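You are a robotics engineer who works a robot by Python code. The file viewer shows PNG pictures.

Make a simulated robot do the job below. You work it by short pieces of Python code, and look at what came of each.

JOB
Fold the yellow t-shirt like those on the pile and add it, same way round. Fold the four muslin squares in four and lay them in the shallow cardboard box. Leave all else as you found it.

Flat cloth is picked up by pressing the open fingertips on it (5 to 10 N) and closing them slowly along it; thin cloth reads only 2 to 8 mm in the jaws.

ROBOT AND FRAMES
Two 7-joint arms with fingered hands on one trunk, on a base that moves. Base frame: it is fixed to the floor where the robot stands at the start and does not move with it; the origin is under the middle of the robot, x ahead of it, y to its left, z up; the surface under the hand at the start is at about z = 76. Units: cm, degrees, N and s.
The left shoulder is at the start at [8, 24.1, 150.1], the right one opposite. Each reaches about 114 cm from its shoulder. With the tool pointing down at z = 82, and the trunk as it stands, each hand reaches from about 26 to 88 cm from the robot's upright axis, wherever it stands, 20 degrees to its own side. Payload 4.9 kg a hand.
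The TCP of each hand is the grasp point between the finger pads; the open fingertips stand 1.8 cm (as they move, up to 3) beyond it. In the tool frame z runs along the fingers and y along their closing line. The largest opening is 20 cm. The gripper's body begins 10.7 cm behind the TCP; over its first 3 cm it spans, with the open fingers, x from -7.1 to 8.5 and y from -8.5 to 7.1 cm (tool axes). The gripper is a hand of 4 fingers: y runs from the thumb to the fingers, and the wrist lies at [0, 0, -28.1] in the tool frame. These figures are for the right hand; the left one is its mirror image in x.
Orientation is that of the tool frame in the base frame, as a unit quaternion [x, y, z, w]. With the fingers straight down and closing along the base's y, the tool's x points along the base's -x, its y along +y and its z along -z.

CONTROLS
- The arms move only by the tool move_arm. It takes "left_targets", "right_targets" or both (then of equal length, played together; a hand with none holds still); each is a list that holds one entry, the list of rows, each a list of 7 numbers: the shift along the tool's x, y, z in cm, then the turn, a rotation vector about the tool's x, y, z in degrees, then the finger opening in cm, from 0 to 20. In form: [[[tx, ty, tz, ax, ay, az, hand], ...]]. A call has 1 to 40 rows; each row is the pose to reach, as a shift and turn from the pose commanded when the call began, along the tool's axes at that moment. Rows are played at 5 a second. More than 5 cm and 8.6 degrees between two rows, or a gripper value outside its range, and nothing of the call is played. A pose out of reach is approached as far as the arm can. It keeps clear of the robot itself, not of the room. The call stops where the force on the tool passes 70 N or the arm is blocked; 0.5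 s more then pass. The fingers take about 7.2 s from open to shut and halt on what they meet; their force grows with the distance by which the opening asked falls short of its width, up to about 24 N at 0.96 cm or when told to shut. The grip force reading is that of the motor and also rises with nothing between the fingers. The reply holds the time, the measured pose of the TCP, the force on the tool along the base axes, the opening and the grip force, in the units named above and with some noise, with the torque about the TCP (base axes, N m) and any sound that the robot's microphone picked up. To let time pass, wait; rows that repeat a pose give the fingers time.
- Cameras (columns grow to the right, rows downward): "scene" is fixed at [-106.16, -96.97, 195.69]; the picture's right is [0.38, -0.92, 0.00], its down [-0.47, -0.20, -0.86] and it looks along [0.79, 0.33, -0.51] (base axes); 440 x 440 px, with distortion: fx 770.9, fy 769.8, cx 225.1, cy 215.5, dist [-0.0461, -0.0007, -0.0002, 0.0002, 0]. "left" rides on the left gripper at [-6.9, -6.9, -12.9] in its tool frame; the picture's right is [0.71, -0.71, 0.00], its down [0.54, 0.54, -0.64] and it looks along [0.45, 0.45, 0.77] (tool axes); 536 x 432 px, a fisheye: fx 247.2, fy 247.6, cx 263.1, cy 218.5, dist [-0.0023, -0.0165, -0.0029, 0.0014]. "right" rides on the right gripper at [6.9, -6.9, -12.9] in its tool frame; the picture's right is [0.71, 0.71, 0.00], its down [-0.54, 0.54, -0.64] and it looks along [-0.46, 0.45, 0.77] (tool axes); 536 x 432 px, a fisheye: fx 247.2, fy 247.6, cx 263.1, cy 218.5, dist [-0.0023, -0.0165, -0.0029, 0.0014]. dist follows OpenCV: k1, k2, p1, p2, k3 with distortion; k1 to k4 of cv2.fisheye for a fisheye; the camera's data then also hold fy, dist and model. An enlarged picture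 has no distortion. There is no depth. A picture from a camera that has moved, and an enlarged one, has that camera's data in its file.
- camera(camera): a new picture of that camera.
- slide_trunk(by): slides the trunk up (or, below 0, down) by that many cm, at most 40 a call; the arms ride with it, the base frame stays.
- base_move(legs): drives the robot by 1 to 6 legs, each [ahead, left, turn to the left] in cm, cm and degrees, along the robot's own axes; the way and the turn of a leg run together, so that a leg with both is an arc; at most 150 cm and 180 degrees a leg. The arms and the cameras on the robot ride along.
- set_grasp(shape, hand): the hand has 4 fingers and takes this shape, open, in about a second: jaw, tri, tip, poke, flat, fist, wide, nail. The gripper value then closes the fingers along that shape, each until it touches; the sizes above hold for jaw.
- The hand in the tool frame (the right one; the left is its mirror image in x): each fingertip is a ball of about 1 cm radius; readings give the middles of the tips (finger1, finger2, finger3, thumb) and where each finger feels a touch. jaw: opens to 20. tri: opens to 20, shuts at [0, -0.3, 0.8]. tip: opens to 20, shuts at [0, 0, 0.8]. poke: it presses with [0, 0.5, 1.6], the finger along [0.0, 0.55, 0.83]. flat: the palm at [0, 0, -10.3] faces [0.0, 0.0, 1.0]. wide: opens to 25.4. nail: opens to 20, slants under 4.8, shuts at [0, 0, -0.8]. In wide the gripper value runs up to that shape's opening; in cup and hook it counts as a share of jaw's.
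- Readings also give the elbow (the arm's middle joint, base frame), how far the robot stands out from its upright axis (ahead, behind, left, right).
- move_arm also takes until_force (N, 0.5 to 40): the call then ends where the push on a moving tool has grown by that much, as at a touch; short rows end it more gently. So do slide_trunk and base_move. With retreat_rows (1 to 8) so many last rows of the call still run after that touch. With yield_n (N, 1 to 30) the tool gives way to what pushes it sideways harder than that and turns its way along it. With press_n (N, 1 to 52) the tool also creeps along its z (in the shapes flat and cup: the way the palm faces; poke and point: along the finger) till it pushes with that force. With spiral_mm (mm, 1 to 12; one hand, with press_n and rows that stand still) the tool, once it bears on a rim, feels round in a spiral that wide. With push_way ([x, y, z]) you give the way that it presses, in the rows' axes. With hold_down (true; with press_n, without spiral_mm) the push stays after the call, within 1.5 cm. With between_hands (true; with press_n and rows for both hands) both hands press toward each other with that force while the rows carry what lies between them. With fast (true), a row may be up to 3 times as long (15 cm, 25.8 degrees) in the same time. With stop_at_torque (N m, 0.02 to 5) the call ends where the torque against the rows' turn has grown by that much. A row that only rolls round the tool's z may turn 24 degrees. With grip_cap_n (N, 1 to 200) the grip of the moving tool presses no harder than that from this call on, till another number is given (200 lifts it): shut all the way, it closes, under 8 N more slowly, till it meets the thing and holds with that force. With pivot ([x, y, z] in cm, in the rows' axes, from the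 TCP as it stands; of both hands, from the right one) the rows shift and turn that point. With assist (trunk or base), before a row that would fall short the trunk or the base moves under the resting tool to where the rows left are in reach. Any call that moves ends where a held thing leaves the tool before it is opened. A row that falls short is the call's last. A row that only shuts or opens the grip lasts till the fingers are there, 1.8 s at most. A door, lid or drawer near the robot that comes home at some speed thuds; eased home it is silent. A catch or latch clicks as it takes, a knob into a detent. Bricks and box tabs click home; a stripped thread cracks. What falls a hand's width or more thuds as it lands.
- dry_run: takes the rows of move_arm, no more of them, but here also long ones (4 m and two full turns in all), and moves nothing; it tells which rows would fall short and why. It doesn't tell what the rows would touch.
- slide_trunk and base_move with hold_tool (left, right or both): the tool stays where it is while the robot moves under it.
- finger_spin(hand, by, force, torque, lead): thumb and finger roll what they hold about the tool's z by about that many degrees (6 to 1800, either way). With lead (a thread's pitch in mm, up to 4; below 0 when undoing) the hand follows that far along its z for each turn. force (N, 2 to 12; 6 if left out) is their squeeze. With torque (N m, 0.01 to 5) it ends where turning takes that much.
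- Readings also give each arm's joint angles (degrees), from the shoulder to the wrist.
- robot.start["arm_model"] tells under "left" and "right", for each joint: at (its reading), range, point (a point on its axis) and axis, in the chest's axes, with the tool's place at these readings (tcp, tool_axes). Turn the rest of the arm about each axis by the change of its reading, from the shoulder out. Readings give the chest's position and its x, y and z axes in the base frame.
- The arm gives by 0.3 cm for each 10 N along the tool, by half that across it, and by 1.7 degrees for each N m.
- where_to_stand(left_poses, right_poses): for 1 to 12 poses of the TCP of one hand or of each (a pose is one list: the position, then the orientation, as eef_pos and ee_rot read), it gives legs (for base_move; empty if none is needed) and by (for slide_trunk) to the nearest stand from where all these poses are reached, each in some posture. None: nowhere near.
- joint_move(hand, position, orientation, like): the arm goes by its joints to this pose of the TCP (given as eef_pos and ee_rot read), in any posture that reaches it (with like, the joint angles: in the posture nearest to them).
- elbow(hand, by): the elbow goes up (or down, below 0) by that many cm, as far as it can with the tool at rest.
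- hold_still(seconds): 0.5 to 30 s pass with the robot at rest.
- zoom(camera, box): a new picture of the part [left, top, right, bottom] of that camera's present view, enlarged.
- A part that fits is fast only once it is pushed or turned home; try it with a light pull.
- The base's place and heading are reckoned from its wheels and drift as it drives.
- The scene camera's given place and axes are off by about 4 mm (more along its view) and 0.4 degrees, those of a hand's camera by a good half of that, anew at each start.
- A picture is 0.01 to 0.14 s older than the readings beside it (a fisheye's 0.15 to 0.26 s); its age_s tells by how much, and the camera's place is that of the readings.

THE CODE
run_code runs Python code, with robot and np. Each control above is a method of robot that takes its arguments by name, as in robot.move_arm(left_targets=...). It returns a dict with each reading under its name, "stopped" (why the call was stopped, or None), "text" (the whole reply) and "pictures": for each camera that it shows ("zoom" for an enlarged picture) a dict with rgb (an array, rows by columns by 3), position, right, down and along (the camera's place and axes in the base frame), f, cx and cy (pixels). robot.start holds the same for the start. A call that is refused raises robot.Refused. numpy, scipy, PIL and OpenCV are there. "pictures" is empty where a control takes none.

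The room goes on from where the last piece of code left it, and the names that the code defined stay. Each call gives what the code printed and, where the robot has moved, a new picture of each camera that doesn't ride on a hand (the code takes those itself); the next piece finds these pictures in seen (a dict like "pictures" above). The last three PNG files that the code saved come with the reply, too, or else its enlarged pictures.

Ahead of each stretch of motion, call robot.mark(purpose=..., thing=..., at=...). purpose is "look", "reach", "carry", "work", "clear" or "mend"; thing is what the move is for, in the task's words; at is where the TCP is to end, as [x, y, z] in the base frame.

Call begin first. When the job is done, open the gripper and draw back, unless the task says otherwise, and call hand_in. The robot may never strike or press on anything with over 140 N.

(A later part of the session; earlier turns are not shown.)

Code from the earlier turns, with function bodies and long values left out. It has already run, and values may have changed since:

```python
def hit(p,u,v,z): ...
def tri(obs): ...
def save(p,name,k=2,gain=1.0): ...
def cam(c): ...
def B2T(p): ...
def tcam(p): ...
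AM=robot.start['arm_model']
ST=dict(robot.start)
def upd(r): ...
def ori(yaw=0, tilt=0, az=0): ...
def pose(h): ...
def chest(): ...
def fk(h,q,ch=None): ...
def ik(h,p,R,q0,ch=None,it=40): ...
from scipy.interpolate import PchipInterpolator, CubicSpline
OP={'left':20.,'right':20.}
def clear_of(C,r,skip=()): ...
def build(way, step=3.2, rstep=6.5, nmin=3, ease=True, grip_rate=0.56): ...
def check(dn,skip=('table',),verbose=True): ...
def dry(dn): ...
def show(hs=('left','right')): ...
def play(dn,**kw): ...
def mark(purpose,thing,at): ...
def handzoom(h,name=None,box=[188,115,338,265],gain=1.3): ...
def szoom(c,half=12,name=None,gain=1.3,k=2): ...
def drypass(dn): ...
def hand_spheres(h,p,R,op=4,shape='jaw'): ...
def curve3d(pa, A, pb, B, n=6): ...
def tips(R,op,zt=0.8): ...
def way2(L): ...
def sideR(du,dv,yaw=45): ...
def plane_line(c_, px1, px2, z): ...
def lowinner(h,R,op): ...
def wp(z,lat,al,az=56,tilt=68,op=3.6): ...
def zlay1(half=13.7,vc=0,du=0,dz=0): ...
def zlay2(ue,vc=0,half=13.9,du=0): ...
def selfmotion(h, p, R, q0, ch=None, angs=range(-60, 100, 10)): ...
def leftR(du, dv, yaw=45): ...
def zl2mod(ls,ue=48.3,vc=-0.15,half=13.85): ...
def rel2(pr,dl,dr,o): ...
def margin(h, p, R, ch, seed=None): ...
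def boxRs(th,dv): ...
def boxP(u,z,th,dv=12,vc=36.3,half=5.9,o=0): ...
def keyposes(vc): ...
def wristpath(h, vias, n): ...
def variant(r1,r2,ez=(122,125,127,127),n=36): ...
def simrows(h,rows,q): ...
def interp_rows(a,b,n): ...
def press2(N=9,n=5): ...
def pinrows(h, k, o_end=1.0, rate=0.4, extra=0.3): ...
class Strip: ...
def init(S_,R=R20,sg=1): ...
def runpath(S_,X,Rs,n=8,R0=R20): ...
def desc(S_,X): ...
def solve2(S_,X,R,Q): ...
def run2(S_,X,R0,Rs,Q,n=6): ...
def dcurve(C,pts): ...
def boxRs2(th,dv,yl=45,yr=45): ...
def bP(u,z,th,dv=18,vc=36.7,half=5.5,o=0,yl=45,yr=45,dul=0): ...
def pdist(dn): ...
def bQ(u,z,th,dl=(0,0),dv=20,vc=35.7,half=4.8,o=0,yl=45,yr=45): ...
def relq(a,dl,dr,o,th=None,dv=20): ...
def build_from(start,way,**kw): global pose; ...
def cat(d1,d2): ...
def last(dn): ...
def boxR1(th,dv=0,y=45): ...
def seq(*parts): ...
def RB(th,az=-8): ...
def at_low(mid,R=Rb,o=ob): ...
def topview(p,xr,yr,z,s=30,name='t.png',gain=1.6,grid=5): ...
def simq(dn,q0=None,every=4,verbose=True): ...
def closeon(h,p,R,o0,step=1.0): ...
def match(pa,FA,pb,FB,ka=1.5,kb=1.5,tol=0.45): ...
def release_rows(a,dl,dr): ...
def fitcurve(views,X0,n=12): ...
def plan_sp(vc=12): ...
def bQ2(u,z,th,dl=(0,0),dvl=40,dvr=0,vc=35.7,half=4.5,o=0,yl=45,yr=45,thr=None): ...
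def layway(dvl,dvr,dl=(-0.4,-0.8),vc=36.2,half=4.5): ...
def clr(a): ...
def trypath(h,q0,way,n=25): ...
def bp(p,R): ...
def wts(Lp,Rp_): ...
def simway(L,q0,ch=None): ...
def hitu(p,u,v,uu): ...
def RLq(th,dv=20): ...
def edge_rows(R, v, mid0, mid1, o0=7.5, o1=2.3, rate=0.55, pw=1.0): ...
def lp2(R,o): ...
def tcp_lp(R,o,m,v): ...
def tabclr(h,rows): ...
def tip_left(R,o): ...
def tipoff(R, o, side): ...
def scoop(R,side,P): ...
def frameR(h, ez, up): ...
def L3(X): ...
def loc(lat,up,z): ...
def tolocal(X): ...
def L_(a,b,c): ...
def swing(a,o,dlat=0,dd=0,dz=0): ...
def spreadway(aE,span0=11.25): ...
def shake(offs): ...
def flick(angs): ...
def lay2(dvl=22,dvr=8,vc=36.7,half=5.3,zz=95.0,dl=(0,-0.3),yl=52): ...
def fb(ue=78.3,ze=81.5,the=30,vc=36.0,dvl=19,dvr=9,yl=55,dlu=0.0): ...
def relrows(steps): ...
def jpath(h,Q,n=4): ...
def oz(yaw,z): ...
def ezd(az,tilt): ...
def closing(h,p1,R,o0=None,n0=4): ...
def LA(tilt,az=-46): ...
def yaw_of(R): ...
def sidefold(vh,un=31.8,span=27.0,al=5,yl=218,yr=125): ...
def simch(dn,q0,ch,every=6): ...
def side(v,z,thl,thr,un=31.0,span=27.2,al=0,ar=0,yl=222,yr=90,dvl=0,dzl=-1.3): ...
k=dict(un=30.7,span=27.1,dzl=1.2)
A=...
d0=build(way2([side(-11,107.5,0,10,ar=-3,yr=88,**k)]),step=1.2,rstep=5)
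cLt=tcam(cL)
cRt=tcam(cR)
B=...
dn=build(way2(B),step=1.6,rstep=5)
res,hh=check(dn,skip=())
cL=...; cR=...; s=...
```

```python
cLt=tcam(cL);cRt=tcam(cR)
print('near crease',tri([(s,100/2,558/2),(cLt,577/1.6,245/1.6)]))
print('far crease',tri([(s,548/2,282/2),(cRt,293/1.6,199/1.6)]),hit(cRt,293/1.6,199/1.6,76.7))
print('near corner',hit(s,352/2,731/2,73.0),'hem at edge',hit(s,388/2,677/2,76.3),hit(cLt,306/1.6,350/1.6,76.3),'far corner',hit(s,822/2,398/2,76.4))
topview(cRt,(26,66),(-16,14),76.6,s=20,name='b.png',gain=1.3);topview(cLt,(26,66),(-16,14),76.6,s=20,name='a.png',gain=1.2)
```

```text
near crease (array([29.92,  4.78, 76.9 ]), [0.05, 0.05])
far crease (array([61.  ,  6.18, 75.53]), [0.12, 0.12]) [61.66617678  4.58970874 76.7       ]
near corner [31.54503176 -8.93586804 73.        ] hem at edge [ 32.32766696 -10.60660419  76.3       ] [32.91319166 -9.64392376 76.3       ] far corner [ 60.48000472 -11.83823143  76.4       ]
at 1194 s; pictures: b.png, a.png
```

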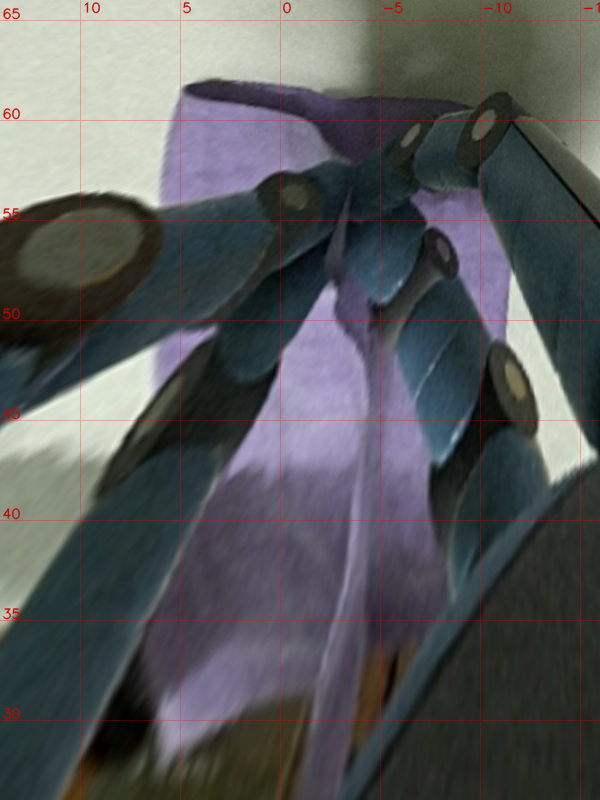

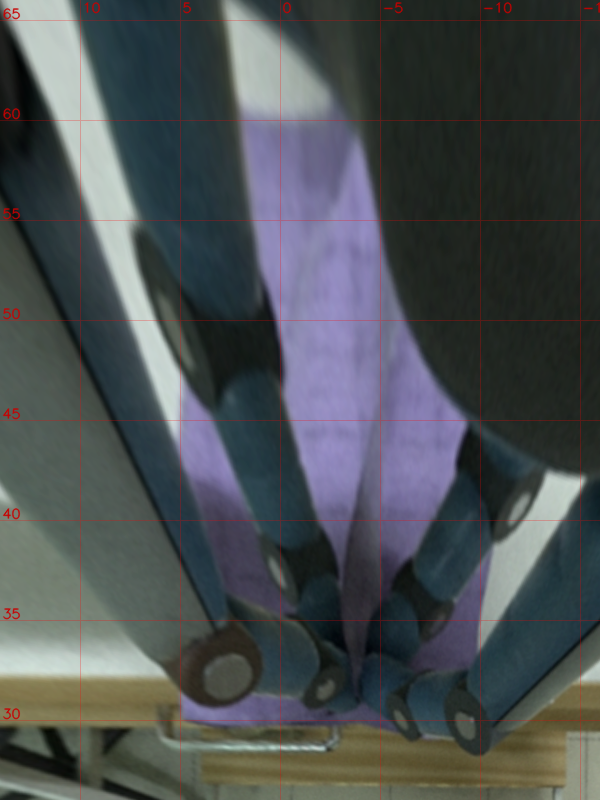

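```python
P={h:pose(h) for h in OP}
fin={'left':P['left'][0]+[-0.5,-0.1,0],'right':P['right'][0]+[0,-1.4,0]}
dn=build({h:[(fin[h],P[h][1],0)] for h in OP},step=0.7,nmin=3,ease=False)
for dv,dz,o in [(0,0,2.3),(-0.2,0,2.9),(-0.6,0,3.4),(-1.4,0.1,3.8),(-2.6,0.2,4),(-4,0.3,4),(-5.5,0.6,4),(-7,1.5,4),(-8,3,4),(-8.3,4,4)]:
    for h in OP: dn[h].append((fin[h]+[0,dv,dz],P[h][1],o))
res,hh=check(dn,skip=())
if drypass(dn):
    mark('clear','purple muslin square',dn['right'][-1][0]);play(dn);show()
    s=szoom((44,-3,78),20,'c.png');cR=cam('right');save(cR,'b.png',1.6,1.2);cL=cam('left');save(cL,'a.png',1.6,1.2)
```

```text
check left hand (0.8, 'table', 5) arm (25.9, 'table', 0) ikerr 0 q [ -3.  75. -99.  85.  75. -98.  42.]
 check right hand (0.8, 'table', 5) arm (7.3, 'shelf', 12) ikerr 0 q [  33.   76. -101.   53.  -56.   68.  -32.]
 rows 13 hand-hand (9.8, 11)
 left: p[ 30.58 -13.04  83.14] z[ 0.    0.31 -0.95] y[ 0.67 -0.71 -0.23] open 3.96 grip 0.0 F[-0.5  0.5 -1.5] elbow[ 27.  19. 118.] q[  -3   75 -100   86   75  -98   43]
 right: p[ 58.48 -15.92  83.72] z[-0.07  0.59 -0.81] y[-0.78 -0.54 -0.32] open 3.9 grip 0.0 F[1.6 0.7 1. ] elbow[ 22. -44. 119.] q[  34   76 -101   55  -57   67  -31]
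 t 1197.3 stopped None
at 1197 s; pictures: scene, c.png, b.png, a.png
```

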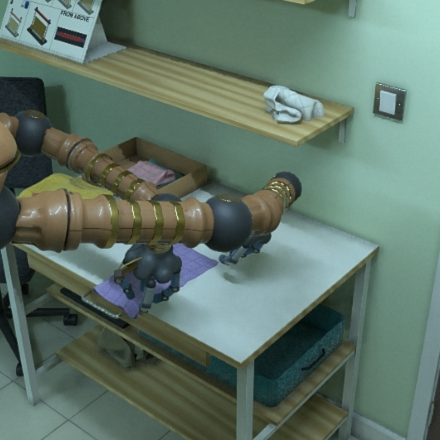

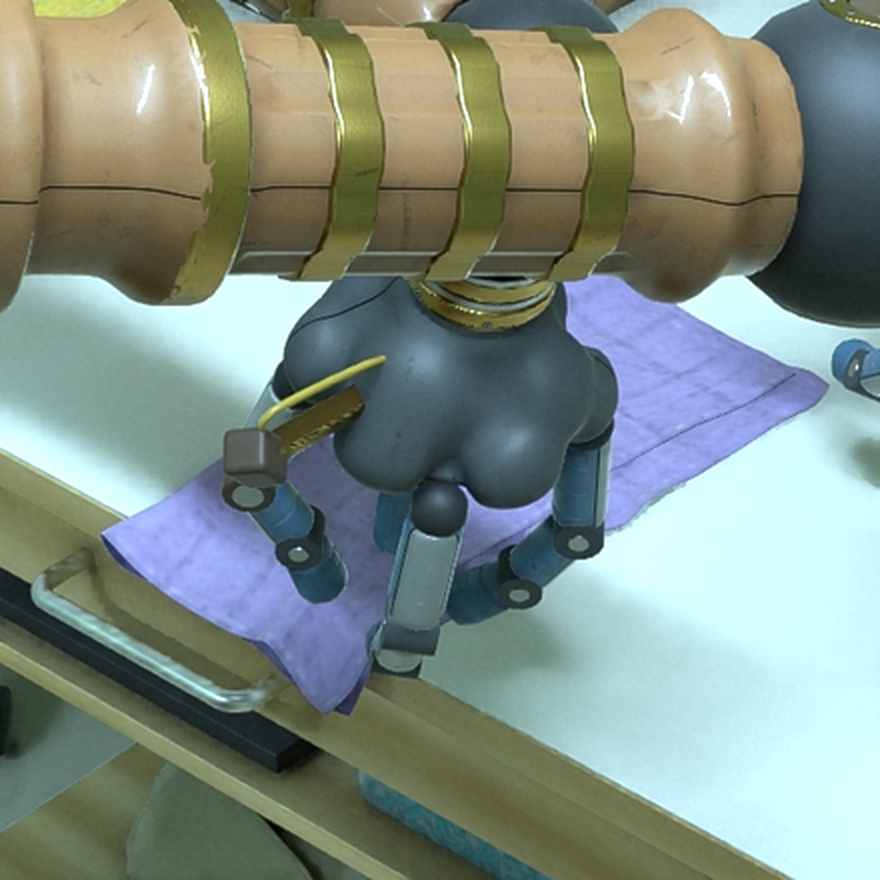

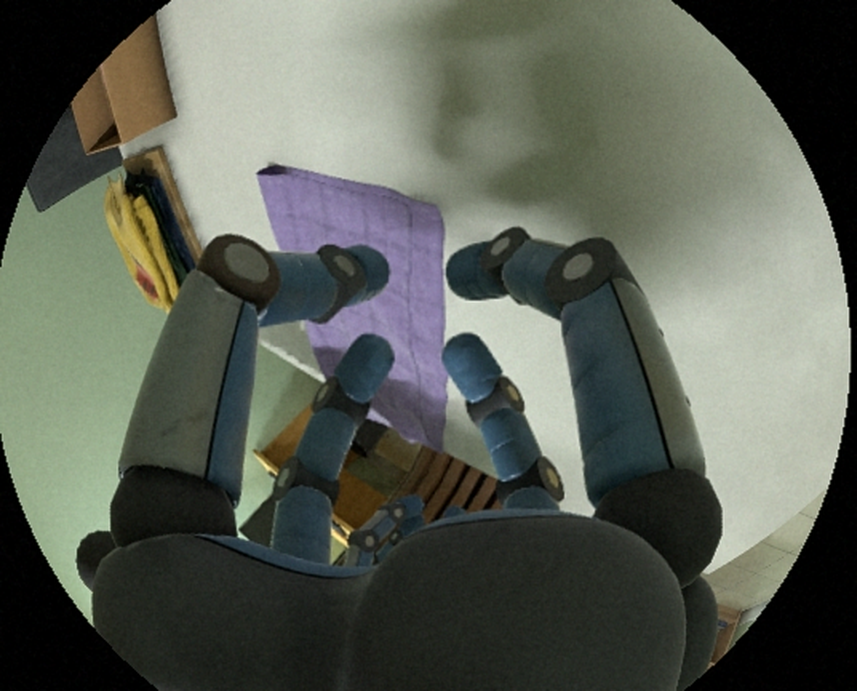

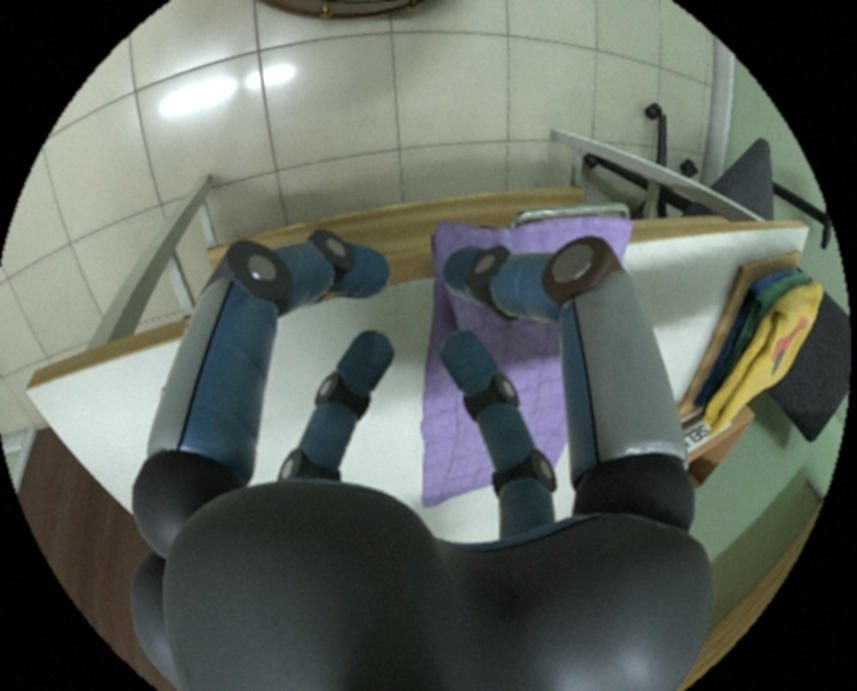

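```python
cLt=tcam(cL);cRt=tcam(cR)
zr2=handzoom('right','c.png',box=[140,90,340,290],gain=1.3)
topview(zr2,(26,66),(-16,10),76.5,s=20,name='b.png',gain=1.3)
zl2=handzoom('left','a.png',box=[250,90,420,260],gain=1.3)
```

```text
at 1197 s; pictures: c.png, b.png, a.png
```

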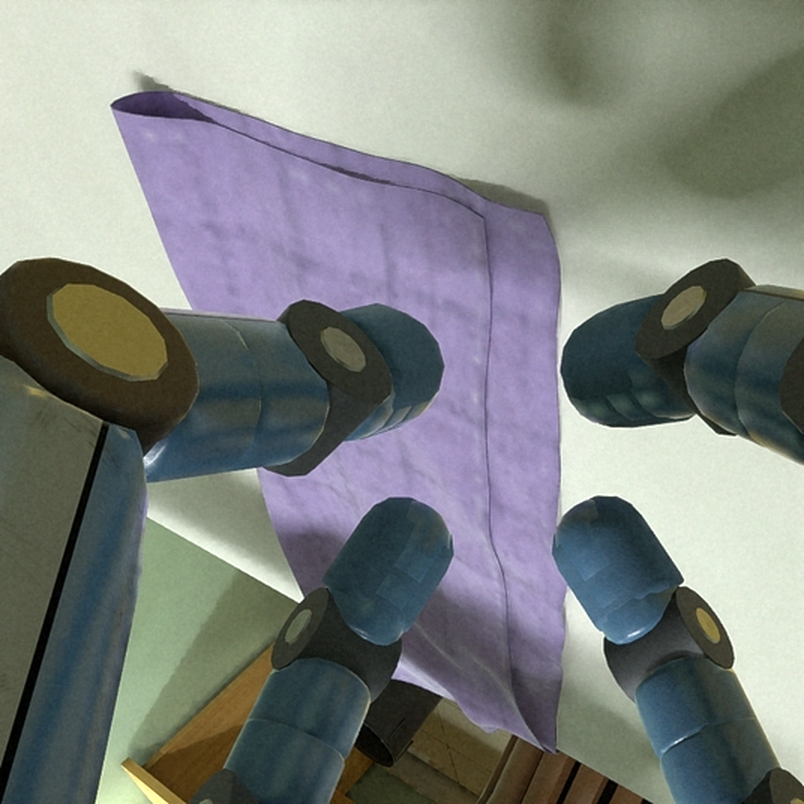

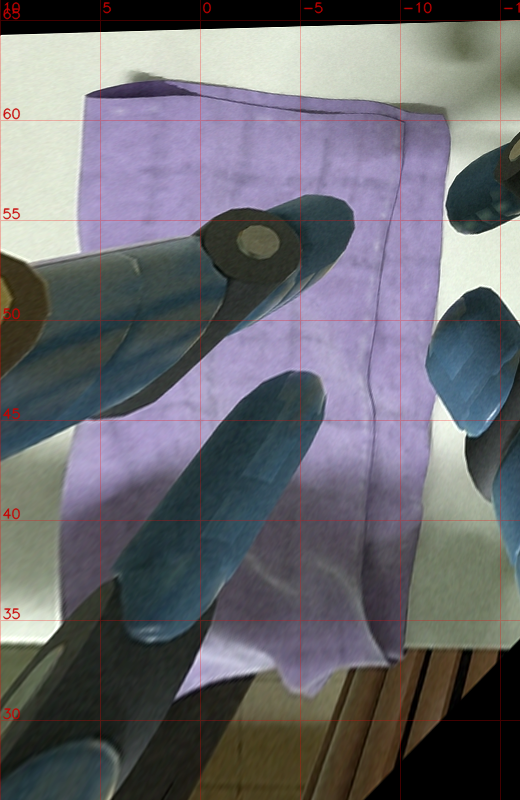

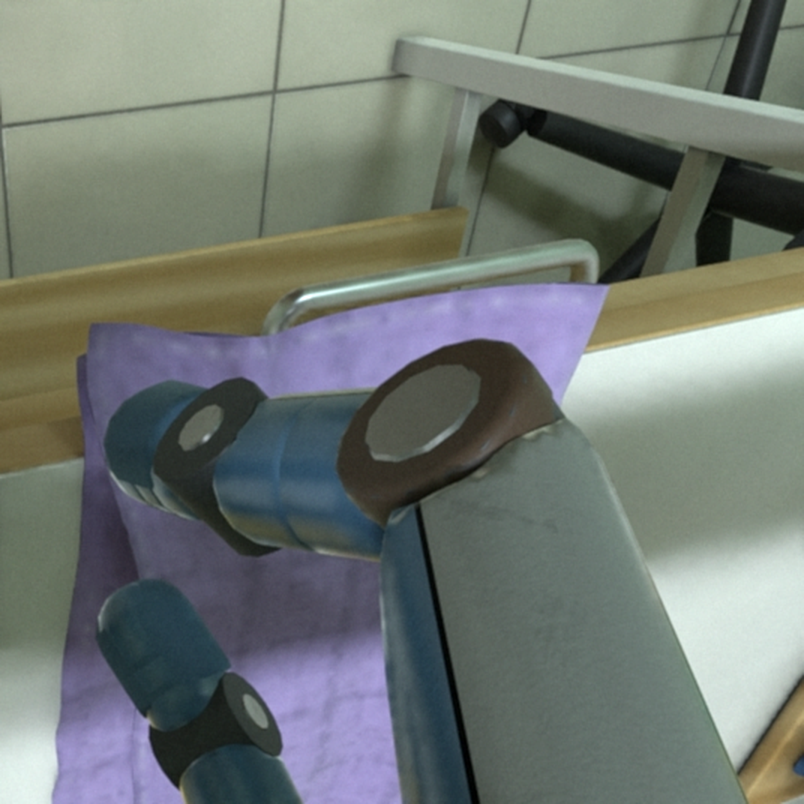

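```python
print('top',tri([(s,326/2,713/2),(zl2,90/1.5,324/1.5)]))
print('bot',tri([(s,349/2,713/2),(zl2,78/1.5,356/1.5)]))
print('crease',tri([(s,102/2,533/2),(zl2,608/1.5,285/1.5)]))
curve3d(s,np.array([(326,713),(290,672),(268,640),(200,612),(140,572),(102,533)])/2,zl2,np.array([(90,324),(170,329),(265,336),(340,312),(440,290),(530,284),(608,285)])/1.5,8)
for (u,v) in [(0,475),(82,460),(590,350),(800,311)]: print('edge',hit(zl2,u/1.5,v/1.5,76).round(2))
```

```text
top (array([29.98, -8.98, 74.  ]), [0.01, 0.01])
bot (array([31.11, -9.15, 73.36]), [0.04, 0.04])
crease (array([30.45,  5.22, 76.78]), [0.06, 0.06])
[163. 356.] 0 (array([29.98, -8.98, 74.  ]), [0.01, 0.01])
[149. 341.] 21 (array([30.15, -7.21, 74.75]), [0.01, 0.01])
[137. 324.] 40 (array([30.01, -5.95, 76.06]), [0.02, 0.02])
[119. 314.] 64 (array([30.22, -3.5 , 75.86]), [0.02, 0.02])
[100. 306.] 86 (array([30.22, -1.06, 75.58]), [0.01, 0.01])
[ 82. 294.] 108 (array([30.06,  0.94, 76.03]), [0.02, 0.02])
[ 66. 282.] 129 (array([30.26,  3.23, 76.23]), [0.01, 0.01])
[ 51. 266.] 149 (array([30.45,  5.22, 76.78]), [0.06, 0.06])
edge [ 32.62 -12.27  76.  ]
edge [ 32.72 -10.04  76.  ]
edge [32.8  6.2 76. ]
edge [33.07 14.51 76.  ]
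at 1197 s; pictures: none, as the robot has not moved
```

```python
ch=chest()
def ikbest(h,p,R,ch,seeds,n=40):
    rg=np.array(AM[h]['range']);out=[];rng=np.random.default_rng(0)
    for s_ in seeds:
        for k_ in range(n):
            q,e=ik(h,np.array(p,float),R,np.array(s_)+rng.normal(0,25,7),ch,60)
            if e<0.1: out.append((round(float(np.minimum(q-rg[:,0],rg[:,1]-q).min())),np.round(q).astype(int).tolist(),fk(h,q,ch)[2][3].round(0).tolist()))
    out.sort(reverse=True);return out
print(np.array(AM['right']['range']).tolist())
for dz in (0,-5,-12):
  for th in (60,75):
    c2=(ch[0]+[0,0,dz],ch[1])
    o=ikbest('right',(29.5,-6,75),RB(th,12),c2,[[80,40,-110,120,0,-50,-40]],16);print(dz,th,'R',o[:2])
    o=ikbest('left',(29.5,2,76),RB(th,-22),c2,[[80,40,-110,120,0,-50,-140]],16);print(dz,th,'L',o[:2])
```

```text
[[-107.0, 107.0], [-66.0, 124.0], [-147.0, 147.0], [2.0, 147.0], [-164.0, 164.0], [-115.0, 115.0], [-172.0, 172.0]]
0 60 R [(4, [69, 47, -143, 123, -35, -68, -49], [-3.0, -51.0, 98.0]), (4, [64, 50, -143, 123, -34, -71, -45], [0.0, -51.0, 99.0])]
0 60 L [(7, [70, 43, -140, 122, -31, -58, -151], [-4.0, 51.0, 96.0]), (7, [70, 43, -140, 122, -31, -59, -151], [-4.0, 51.0, 96.0])]
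0 75 R []
0 75 L []
-5 60 R [(7, [67, 50, -140, 129, -30, -73, -52], [-1.0, -52.0, 95.0]), (7, [64, 52, -140, 129, -30, -74, -49], [1.0, -52.0, 96.0])]
-5 60 L [(11, [61, 50, -136, 129, -26, -67, -146], [2.0, 52.0, 95.0]), (10, [69, 44, -137, 129, -26, -63, -156], [-3.0, 51.0, 92.0])]
-5 75 R []
-5 75 L [(3, [56, 53, -144, 122, -50, -69, -127], [5.0, 52.0, 96.0]), (2, [67, 47, -145, 122, -52, -61, -134], [-2.0, 52.0, 93.0])]
-12 60 R [(9, [77, 44, -137, 138, -25, -74, -69], [-6.0, -50.0, 85.0]), (9, [76, 45, -137, 138, -25, -74, -68], [-6.0, -51.0, 85.0])]
-12 60 L [(10, [68, 45, -131, 137, -19, -70, -162], [-2.0, 51.0, 85.0]), (10, [65, 47, -131, 137, -19, -71, -159], [-0.0, 52.0, 87.0])]
-12 75 R [(3, [63, 54, -144, 132, -48, -78, -42], [2.0, -52.0, 90.0]), (3, [58, 57, -144, 132, -46, -82, -39], [5.0, -52.0, 92.0])]
-12 75 L [(7, [56, 56, -140, 131, -44, -72, -133], [6.0, 53.0, 91.0]), (6, [65, 50, -141, 131, -45, -65, -141], [0.0, 53.0, 88.0])]
at 1197 s; pictures: none, as the robot has not moved
```

```python
for du,dz in [(-10,0),(-10,-8),(-10,-15),(-16,-10)]:
  for th in (60,76):
    c2=(ch[0]+[du,0,dz],ch[1])
    o=ikbest('right',(29.5,-6,75),RB(th,12),c2,[[60,40,-110,110,0,-50,-40]],12);print(du,dz,th,'R',o[:1])
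    o=ikbest('left',(29.5,2,76),RB(th,-22),c2,[[60,40,-110,110,0,-50,-140]],12);print(du,dz,th,'L',o[:1])
```

```text
-10 0 60 R [(18, [69, 41, -129, 114, -26, -57, -61], [-13.0, -48.0, 96.0])]
-10 0 60 L [(20, [56, 49, -127, 113, -22, -55, -147], [-5.0, 50.0, 99.0])]
-10 0 76 R [(11, [71, 40, -136, 107, -55, -53, -39], [-15.0, -47.0, 95.0])]
-10 0 76 L [(14, [70, 38, -133, 106, -54, -42, -135], [-15.0, 48.0, 94.0])]
-10 -8 60 R [(23, [65, 46, -124, 124, -18, -65, -64], [-10.0, -50.0, 90.0])]
-10 -8 60 L [(24, [52, 57, -123, 123, -14, -63, -146], [-1.0, 51.0, 97.0])]
-10 -8 76 R [(14, [70, 44, -133, 118, -46, -58, -48], [-13.0, -49.0, 89.0])]
-10 -8 76 L [(17, [74, 37, -130, 117, -41, -43, -152], [-16.0, 48.0, 86.0])]
-10 -15 60 R [(16, [75, 34, -117, 131, -12, -69, -87], [-16.0, -44.0, 78.0])]
-10 -15 60 L [(17, [52, 58, -116, 130, -6, -68, -152], [-0.0, 52.0, 91.0])]
-10 -15 76 R [(18, [66, 49, -129, 127, -38, -64, -53], [-10.0, -51.0, 84.0])]
-10 -15 76 L [(21, [63, 47, -125, 126, -34, -55, -149], [-9.0, 52.0, 84.0])]
-16 -10 60 R [(28, [71, 30, -111, 119, -11, -59, -90], [-21.0, -42.0, 81.0])]
-16 -10 60 L [(29, [45, 64, -118, 118, -7, -59, -142], [-2.0, 51.0, 99.0])]
-16 -10 76 R [(24, [76, 33, -123, 115, -38, -46, -65], [-23.0, -44.0, 82.0])]
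-16 -10 76 L [(27, [59, 45, -120, 114, -35, -47, -145], [-13.0, 49.0, 88.0])]
at 1197 s; pictures: none, as the robot has not moved
```

```python
mark('reach','purple muslin square',(30,-7,75));r=upd(robot.base_move(legs=[[-12,0,0]]));show();print(chest()[0])
pl,Rl=pose('left');pr,Rr=pose('right')
THr=76
RR=RB(THr,12);RLh=RB(70,-24)
WL=[((19,-3,84),ori(170,25,30),4.2),((20,6,82),ori(100,45,-15),4.6),((21,12,79.5),RLh,5)]
WR=[((40,-17,85),ori(105,42,70),5),((30,-15,83.5),ori(78,55,35),6),((24.5,-7,75.5),RR,6.6)]
dn=build({'left':WL,'right':WR},step=3,rstep=7.5);res,hh=check(dn,skip=());simq(dn,every=3)
n=len(dn['left']);print(dry({h:dn[h][:n//2+4] for h in dn})[:200].split('\n')[0])
```

```text
left: p[ 18.28 -13.11  83.14] z[ 0.01  0.31 -0.95] y[ 0.66 -0.71 -0.23] open 3.96 grip 0.1 F[-0.8 -0.7  0.5] elbow[ 14.  19. 118.] q[  -3   75 -100   86   75  -98   43]
 right: p[ 46.14 -16.03  83.8 ] z[-0.07  0.59 -0.81] y[-0.78 -0.54 -0.32] open 3.9 grip 0.1 F[ 0.9 -0.   1. ] elbow[ 10. -44. 119.] q[  34   76 -101   55  -57   66  -31]
 t 1199.1 stopped None
[-35.70234839   0.48920274 130.95      ]
 check left hand (9.5, 'table', 26) arm (33.0, 'table', 0) ikerr 0.6 q [  60.   67. -146.  122.  -47.  -59. -116.]
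 check right hand (3.9, 'table', 16) arm (19.3, 'shelf', 0) ikerr 31.8 q [ 106.   27. -146.  123. -163.   34.   93.]
 rows 29 hand-hand (9.7, 28)
 sim left margin 1 err 0.6 [[1, 78, -105, 95, 70, -97, 31], [7, 82, -111, 107, 63, -92, 18], [11, 86, -118, 116, 53, -87, 6], [12, 91, -128, 124, 39, -83, -3], [13, 95, -139, 129, 22, -77, -11], [17, 95, -146, 131, 6, -76, -25], [26, 86, -146, 130, -8, -82, -52], [39, 77, -146, 127, -25, -79, -82], [54, 69, -146, 124, -41, -66, -108], [60, 67, -146, 122, -47, -59, -116]]
 sim right margin 1 err 31.8 [[42, 76, -103, 67, -59, 57, -20], [50, 78, -107, 81, -63, 45, -7], [55, 81, -114, 94, -70, 30, 9], [57, 86, -124, 105, -105, 11, 51], [72, 66, -115, 115, -138, 29, 66], [82, 51, -117, 120, -156, 36, 71], [105, 32, -128, 122, -163, 38, 54], [106, 31, -146, 124, -163, 34, 67], [106, 28, -146, 123, -163, 33, 85], [106, 27, -146, 123, -163, 34, 93]]
every row is in reach
at 1199 s; pictures: scene
```

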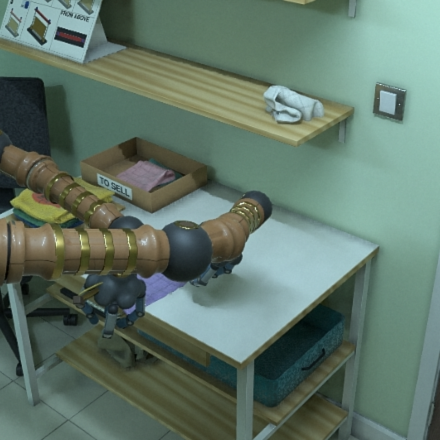

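```python
qR=np.array(ST['right_joint angles'],float);qL=np.array(ST['left_joint angles'],float)
oR=ikbest('right',(24.5,-7,75.5),RR,chest(),[[70,45,-130,110,-50,-50,-40]],14);print(oR[:3])
oL=ikbest('left',(21,12,79.5),RLh,chest(),[[65,45,-130,110,-40,-50,-130]],14);print(oL[:3])
qE=np.array(oR[0][1],float)
for f in np.linspace(0.1,1,10):
    x,R,pts,_=fk('right',qR+(qE-qR)*f);print(x.round(1),yaw_of(R),clear_of(*hand_spheres('right',x,R,5)),pts[3].round(0))
```

```text
[(6, [73, 42, -141, 110, -56, -56, -38], [-18.0, -49.0, 96.0]), (6, [71, 43, -141, 110, -56, -57, -37], [-16.0, -49.0, 96.0]), (6, [70, 44, -141, 110, -56, -58, -36], [-16.0, -49.0, 96.0])]
[(5, [89, 49, -142, 122, -40, -36, -148], [-25.0, 56.0, 99.0]), (5, [83, 53, -142, 122, -43, -41, -140], [-21.0, 58.0, 101.0]), (5, [83, 52, -142, 122, -43, -40, -141], [-22.0, 58.0, 101.0])]
[ 45.1 -15.2  78.9] (127.2, 38.5, 85.7) (-0.4, 'table') [  8. -46. 117.]
[ 43.7 -14.2  74.5] (123.9, 42.2, 76.0) (-2.5, 'table') [  5. -48. 114.]
[ 41.9 -12.8  71.3] (119.9, 46.8, 67.4) (-5.2, 'drawer') [  3. -49. 111.]
[ 39.8 -11.2  69.1] (114.8, 51.9, 59.7) (-5.1, 'drawer') [ -0. -50. 109.]
[37.4 -9.6 68. ] (108.6, 57.3, 52.3) (-4.3, 'drawer') [ -3. -51. 106.]
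[35.  -8.2 68. ] (101.1, 62.5, 45.0) (-4.2, 'drawer') [ -6. -51. 104.]
[32.5 -7.1 68.9] (92.1, 67.3, 37.4) (-1.7, 'table') [ -9. -51. 102.]
[29.9 -6.5 70.6] (81.5, 71.3, 29.4) (-0.5, 'table') [-12. -51.  99.]
[27.2 -6.5 72.8] (69.6, 74.1, 20.8) (1.9, 'table') [-15. -50.  97.]
[24.3 -7.1 75.2] (56.6, 75.5, 11.7) (5.4, 'table') [-18. -49.  96.]
at 1199 s; pictures: none, as the robot has not moved
```

```python
def wristp(h,q,ch=None):
    x,R,pts,axs=fk(h,q,ch);return x+R.apply([0,0,-28.1]),pts,axs
def wpath(h,q0,Wway,qwE,n=14,qaE=None):
    q=np.array(q0,float);w0=wristp(h,q)[0];P=np.array([w0]+list(Wway),float)
    sl=np.r_[0,np.cumsum(np.linalg.norm(np.diff(P,axis=0),axis=1))];sl/=sl[-1];ip=PchipInterpolator(sl,P);out=[];qs=[]
    for f in np.linspace(0,1,n+1)[1:]:
        q[4:]=np.array(q0[4:])+(np.array(qwE)-np.array(q0[4:]))*f
        if qaE is not None: q[:4]=np.array(q0[:4])+(np.array(qaE)-np.array(q0[:4]))*f
        for _ in range(20):
            w,pts,axs=wristp(h,q);J=np.cross(axs[:4],w-pts[:4]).T;e=ip(f)-w
            q[:4]+=np.degrees(J.T@np.linalg.solve(J@J.T+np.eye(3),e))
        x,R,_,_=fk(h,q);out.append((x,R));qs.append(q.copy())
    return out,qs
pE=np.array([26.5,-7,76.5]);oR=ikbest('right',pE,RR,chest(),[[65,48,-135,108,-55,-55,-35]],10);qE=np.array(oR[0][1],float);print(oR[0])
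wE=wristp('right',qE)[0]
out,qs=wpath('right',qR,[(32,-31,106),(16,-25,99),(6,-17,88),wE],qE[4:],14,qE[:4])
for (x,R),q in zip(out,qs): print(x.round(1),yaw_of(R),clear_of(*hand_spheres('right',x,R,5)),q.round())
```

```text
(10, [67, 45, -137, 110, -53, -58, -36], [-14.0, -49.0, 97.0])
[ 43.4 -14.   85.3] (133.0, 40.1, 89.8) (6.0, 'table') [  41.   76. -103.   68.  -57.   58.  -31.]
[ 41.2 -12.1  86.6] (134.2, 44.8, 83.7) (7.2, 'table') [  46.   76. -105.   78.  -57.   49.  -31.]
[ 39.2 -10.2  88.3] (134.1, 50.2, 78.3) (8.5, 'table') [  50.   76. -107.   87.  -56.   40.  -32.]
[37.5 -8.5 90.1] (132.8, 55.9, 73.4) (10.1, 'table') [  54.   76. -108.   94.  -56.   31.  -32.]
[35.6 -6.7 91.5] (130.2, 61.8, 69.3) (11.3, 'table') [  57.   75. -110.  101.  -56.   22.  -33.]
[33.8 -4.8 92.4] (125.9, 67.5, 65.4) (12.1, 'table') [  60.   73. -113.  106.  -55.   13.  -33.]
[32.3 -3.3 92.8] (120.0, 72.6, 61.1) (12.5, 'table') [  61.   70. -116.  110.  -55.    4.  -33.]
[31.4 -2.4 92.6] (112.6, 76.7, 56.0) (12.6, 'table') [  63.   67. -118.  113.  -55.   -5.  -34.]
[31.2 -2.1 91.5] (104.0, 79.5, 49.9) (11.3, 'table') [  63.   64. -121.  114.  -54.  -14.  -34.]
[31.2 -2.3 89.2] (94.4, 80.8, 43.0) (8.7, 'table') [  64.   61. -125.  114.  -54.  -22.  -34.]
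[31.2 -3.  86.3] (84.3, 80.9, 35.5) (5.8, 'table') [  64.   57. -127.  113.  -54.  -31.  -35.]
[30.5 -4.2 83.2] (74.3, 80.2, 27.6) (3.5, 'table') [  64.   53. -130.  112.  -54.  -40.  -35.]
[29.1 -5.6 80.2] (64.8, 78.7, 19.7) (1.7, 'table') [  66.   49. -134.  111.  -53.  -49.  -36.]
[26.8 -7.1 77. ] (56.3, 76.5, 11.8) (3.8, 'table') [  67.   45. -137.  110.  -53.  -58.  -36.]
at 1199 s; pictures: none, as the robot has not moved
```

```python
out,qs=wpath('right',qR,[(31,-33,105),(14,-28,97),(3,-19,87),wE],qE[4:],10,qE[:4])
WR=[(x,R,4+2.6*(i+1)/10) for i,(x,R) in enumerate(out)];WR[-1]=(pE,RR,6.6)
pLE=np.array([25,13,80]);oL=ikbest('left',pLE,RLh,chest(),[[65,45,-130,110,-40,-50,-130]],10);qLE=np.array(oL[0][1],float);print(oL[0])
wl0=wristp('left',qL)[0];wLE=wristp('left',qLE)[0]
outL,qsL=wpath('left',qL,[(12,5,108),(5,20,99),wLE],qLE[4:],10,qLE[:4])
WL=[(x,R,4+1*(i+1)/10) for i,(x,R) in enumerate(outL)];WL[-1]=(pLE,RLh,5)
for x,R,o in WL: print(x.round(1),yaw_of(R))
dn=build({'left':WL,'right':WR},step=3.2,rstep=7.5);res,hh=check(dn,skip=());simq(dn,every=4)
n=len(dn['left']);dA={h:dn[h][:n//2+3] for h in dn};print(n,dry(dA)[:200].split('\n')[0])
```

```text
(11, [86, 48, -136, 119, -34, -34, -151], [-23.0, 56.0, 99.0])
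[ 21.4 -10.5  82.7] (200.3, 13.8, 48.3)
[24.1 -8.7 82.8] (179.3, 17.1, 6.7)
[26.1 -7.2 83.7] (158.7, 25.0, -15.0)
[27.5 -5.6 85.4] (138.8, 34.3, -25.2)
[28.5 -3.5 87.5] (119.5, 44.0, -29.8)
[28.7  0.1 88.6] (101.2, 52.2, -30.7)
[28.3  4.6 88.1] (83.2, 58.6, -29.1)
[27.6  8.4 86.9] (64.4, 63.9, -26.9)
[26.7 11.3 84.2] (44.1, 67.8, -24.9)
[25 13 80] (21.0, 70.0, -24.0)
 check left hand (5.6, 'table', 29) arm (30.3, 'table', 29) ikerr 0.1 q [  51.   74. -146.  119.  -43.  -62. -106.]
 check right hand (2.7, 'table', 26) arm (19.5, 'shelf', 0) ikerr 0 q [  62.   48. -138.  110.  -51.  -62.  -33.]
 rows 31 hand-hand (-1.0, 16)
 sim left margin 1 err 0.1 [[6, 77, -104, 96, 66, -88, 23], [14, 81, -111, 106, 54, -75, 3], [20, 87, -118, 114, 39, -62, -12], [26, 92, -126, 121, 17, -56, -22], [30, 95, -136, 126, -8, -58, -32], [33, 93, -146, 126, -25, -67, -51], [44, 81, -146, 123, -37, -66, -87], [51, 74, -146, 119, -43, -62, -106]]
 sim right margin 9 err 0.0 [[45, 74, -101, 74, -60, 55, -30], [55, 71, -103, 89, -65, 41, -27], [63, 67, -106, 102, -70, 27, -23], [67, 67, -116, 110, -79, 5, -11], [61, 74, -131, 115, -63, -27, -17], [61, 65, -136, 115, -56, -42, -25], [62, 54, -138, 112, -52, -56, -31], [62, 48, -138, 110, -51, -62, -33]]
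31 every row is in reach
at 1199 s; pictures: scene
```

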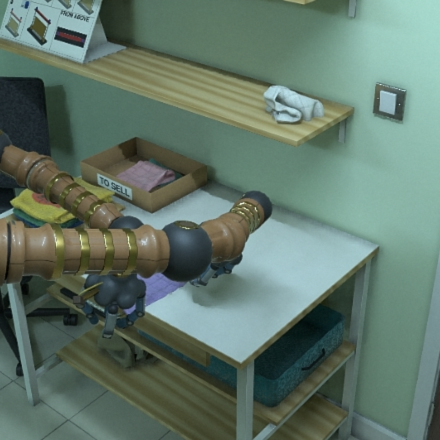

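```python
vv=[-8,-3,2,6,9.5,12,13.5,14,13.6,13]
WL2=[(np.array([x[0]-(1.5 if 2<i<8 else 0),v_,x[2]]),R,o) for i,((x,R,o),v_) in enumerate(zip(WL,vv))]
dn=build({'left':WL2,'right':WR},step=3.2,rstep=7.5);res,hh=check(dn,skip=());simq(dn,every=4)
n=len(dn['left']);m=n//2+4;dA={h:dn[h][:m] for h in dn};dB={h:dn[h][m:] for h in dn}
if hh[0]>3 and drypass(dA):
    mark('reach','purple muslin square',(30,-7,75));play(dA);show()
    print(dry(dB)[:300].split('\n')[0]);check(dB,skip=())
```

```text
check left hand (5.5, 'table', 28) arm (30.2, 'table', 28) ikerr 0.1 q [  51.   74. -146.  119.  -43.  -62. -106.]
 check right hand (2.7, 'table', 26) arm (19.5, 'shelf', 0) ikerr 0 q [  62.   48. -138.  110.  -51.  -62.  -33.]
 rows 31 hand-hand (7.8, 8)
 sim left margin 1 err 0.1 [[9, 77, -105, 99, 65, -88, 23], [23, 83, -113, 112, 52, -73, 1], [35, 89, -122, 123, 34, -58, -15], [44, 93, -129, 129, 9, -48, -27], [48, 93, -137, 130, -16, -50, -38], [44, 91, -146, 128, -31, -61, -55], [47, 81, -146, 122, -38, -64, -87], [51, 74, -146, 119, -43, -62, -106]]
 sim right margin 9 err 0.0 [[45, 74, -101, 74, -60, 55, -30], [55, 71, -103, 89, -65, 41, -27], [63, 67, -106, 102, -70, 27, -23], [67, 67, -116, 110, -79, 5, -11], [61, 74, -131, 115, -63, -27, -17], [61, 65, -136, 115, -56, -42, -25], [62, 54, -138, 112, -52, -56, -31], [62, 48, -138, 110, -51, -62, -33]]
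 left: p[27.15 12.62 88.53] z[ 0.7  -0.41 -0.59] y[-0.71 -0.28 -0.65] open 4.47 grip 0.0 F[-2.9  2.7  0.5] elbow[  3.  57. 131.] q[  49   93 -135  130  -11  -48  -36]
 right: p[30.53 -6.77 89.22] z[ 0.65  0.72 -0.24] y[-0.57  0.24 -0.79] open 5.34 grip 0.1 F[ 2.7 -1.2  2.6] elbow[ -4. -59. 118.] q[  60   76 -130  115  -66  -24  -14]
 t 1203.4 stopped None
every row is in reach
 check left hand (5.5, 'table', 9) arm (30.2, 'table', 9) ikerr 0.1 q [  50.   74. -146.  119.  -43.  -62. -106.]
 check right hand (2.7, 'table', 7) arm (24.5, 'table', 0) ikerr 0 q [  61.   49. -138.  110.  -51.  -63.  -32.]
 rows 12 hand-hand (10.6, 11)
at 1203 s; pictures: scene
```

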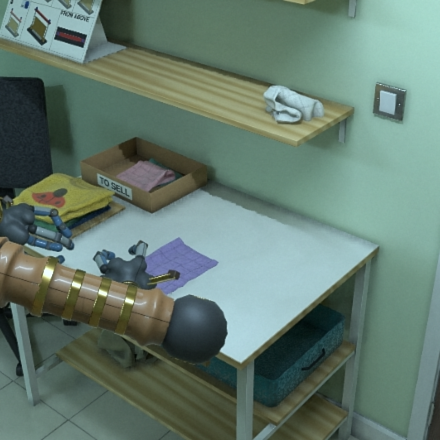

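```python
play(dB);show()
cR=cam('right');save(cR,'b.png',1.6,1.3);zr2=handzoom('right','a.png',box=[170,70,370,270],gain=1.3);zl2=handzoom('left','c.png',box=[220,120,440,340],gain=1.3)
```

```text
left: p[25.03 12.85 80.01] z[ 0.86 -0.38 -0.34] y[ 0.07  0.74 -0.67] open 4.89 grip 0.1 F[-1.7  4.2  1.4] elbow[ -3.  57. 113.] q[  56   71 -144  120  -44  -59 -111]
 right: p[26.58 -7.02 76.48] z[ 0.95  0.2  -0.24] y[-0.31  0.65 -0.69] open 6.27 grip 0.1 F[-0.1 -3.4  3.1] elbow[-11. -50.  99.] q[  61   49 -138  110  -52  -63  -32]
 t 1206.9 stopped None
at 1207 s; pictures: scene, b.png, a.png, c.png
```

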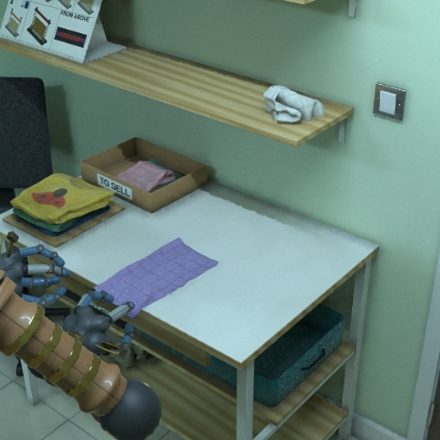

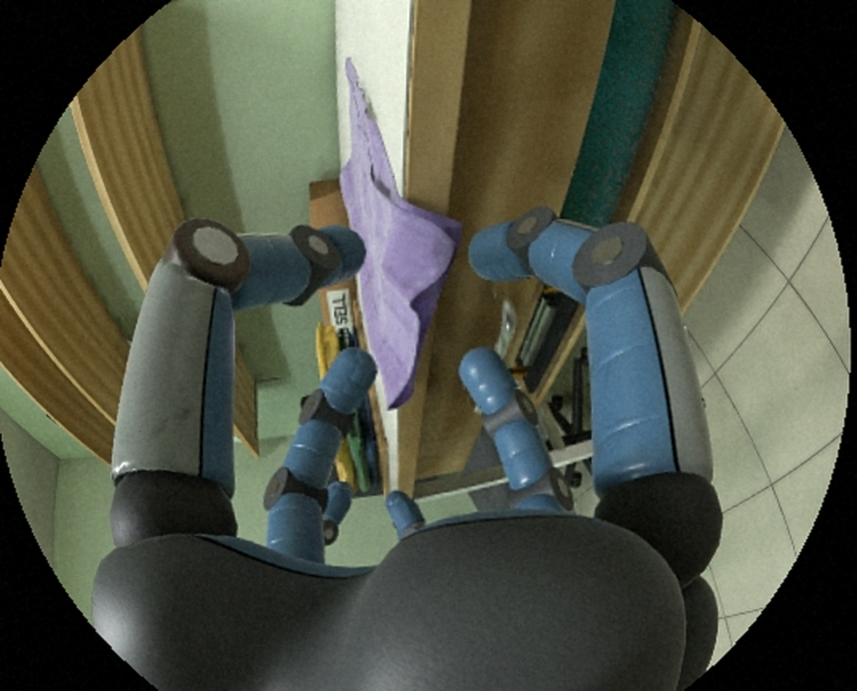

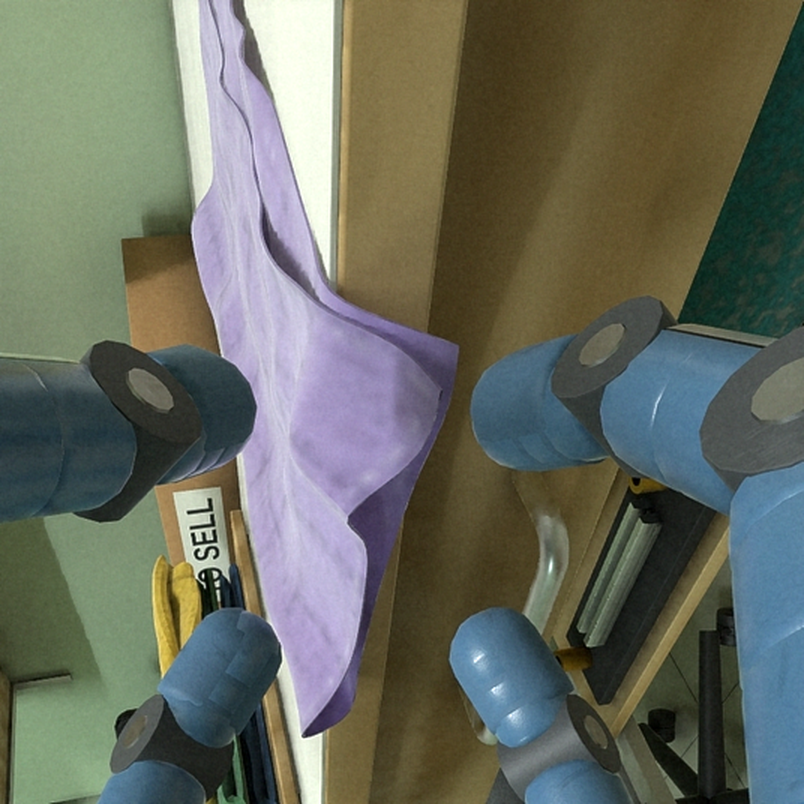

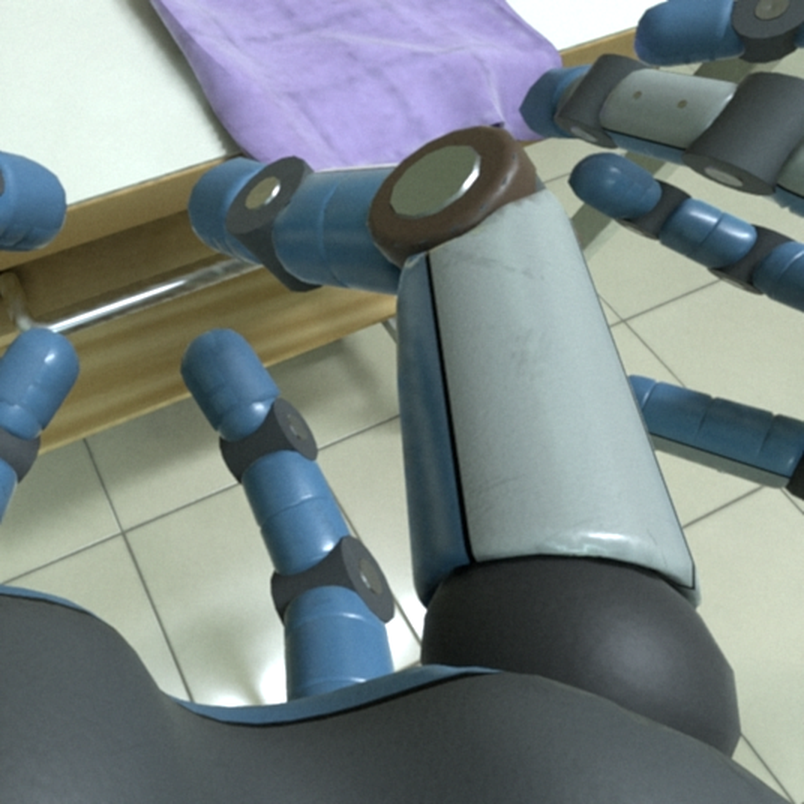

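```python
print('bot',tri([(s,349/2,713/2),(zr2,459/1.5,344/1.5)]))
print('top',tri([(s,326/2,713/2),(zr2,441/1.5,393/1.5)]))
print('crease',tri([(s,102/2,533/2),(zr2,303/1.5,737/1.5)]))
for (u,v) in [(336,285),(342,20)]: print('top edge',hit(zr2,u/1.5,v/1.5,76).round(2))
for (u,v) in [(429,330),(464,20),(398,560)]: print('low edge',hit(zr2,u/1.5,v/1.5,73.4).round(2))
for (u,v) in [(70,207),(215,160),(560,50)]: print('L edge',hit(zl2,u/1.5,v/1.5,76).round(2))
for (u,v) in [(440,430),(418,480),(392,550),(370,630),(355,700)]: print('bottom edge',[hitu(zr2,u/1.5,v/1.5,uu).round(1) for uu in (30.4,31.1)])
```

```text
bot (array([31.27, -8.95, 73.26]), [0.09, 0.09])
top (array([29.92, -8.82, 74.06]), [0.17, 0.17])
crease (array([29.85,  4.74, 77.35]), [0.15, 0.15])
top edge [ 32.07 -10.06  76.  ]
top edge [ 32.06 -14.81  76.  ]
low edge [33.09 -8.09 73.4 ]
low edge [ 33.28 -14.43  73.4 ]
low edge [33.33  0.63 73.4 ]
L edge [32.54 11.97 76.  ]
L edge [32.53  6.27 76.  ]
L edge [32.4  -9.77 76.  ]
bottom edge [array([30.4, -7.2, 73.8]), array([31.1, -6.6, 73.5])]
bottom edge [array([30.4, -5.7, 74.2]), array([31.1, -5. , 73.9])]
bottom edge [array([30.4, -3.2, 74.7]), array([31.1, -2.4, 74.4])]
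bottom edge [array([30.4,  0.3, 75.1]), array([31.1,  1.2, 74.9])]
bottom edge [array([30.4,  4.1, 75.4]), array([31.1,  5.3, 75.2])]
at 1207 s; pictures: none, as the robot has not moved
```

```python
RR=RB(76,11)
P=[((28.2,-8.6,71.9),7.0),((30.2,-8.3,71.45),7.3),((31.7,-8.2,71.55),7.3),((31.55,-8.2,72.3),7.3),((31.15,-8.2,73.1),7.2),((30.8,-8.2,74.0),6.8),((30.75,-8.2,74.7),6.3)]
W=scoop(RR,-1,P)
dn=build({'right':W},step=0.9,rstep=4);res,hh=check(dn,skip=());print(tabclr('right',dn['right']));print(dry(dn)[:200].split('\n')[0])
print([(a[0]+tips(a[1],a[2])).round(1).tolist() for a in W[2:3]])
```

```text
check right hand (0.2, 'table', 9) arm (24.6, 'table', 7) ikerr 0 q [  57.   47. -132.  107.  -47.  -62.  -35.]
 rows 13 hand-hand (8.5, 9)
[3.7, 3.1, 2.5, 2.0, 1.3, 0.9, 0.9, 0.9, 0.3, 0.2, 0.5, 0.6, 0.6]
every row is in reach
[[[31.7, -8.2, 71.6], [30.4, -1.7, 71.6], [32.0, -1.4, 77.9], [33.3, -7.9, 77.9]]]
at 1207 s; pictures: scene
```

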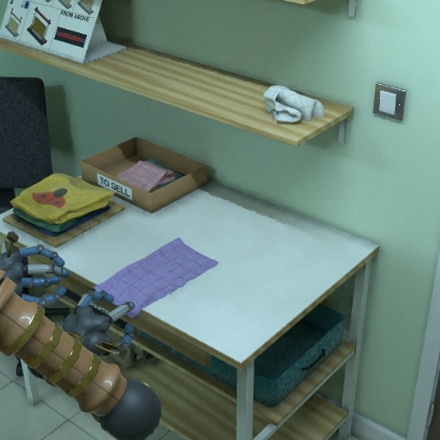

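```python
mark('reach','purple muslin square',dn['right'][-1][0]);play(dn);show(['right'])
zr2=handzoom('right','a.png',box=[170,70,370,270],gain=1.3);s2=szoom((31,-5,75),8,'b.png');zl2=handzoom('left','c.png',box=[300,100,440,240],gain=1.3)
```

```text
right: p[30.11 -5.31 77.71] z[ 0.95  0.19 -0.24] y[-0.31  0.66 -0.68] open 6.21 grip 0.0 F[ 1.3 -3.9  1.2] elbow[ -9. -48.  99.] q[  57   48 -132  108  -47  -62  -35]
 t 1210.0 stopped None
at 1210 s; pictures: scene, a.png, b.png, c.png
```

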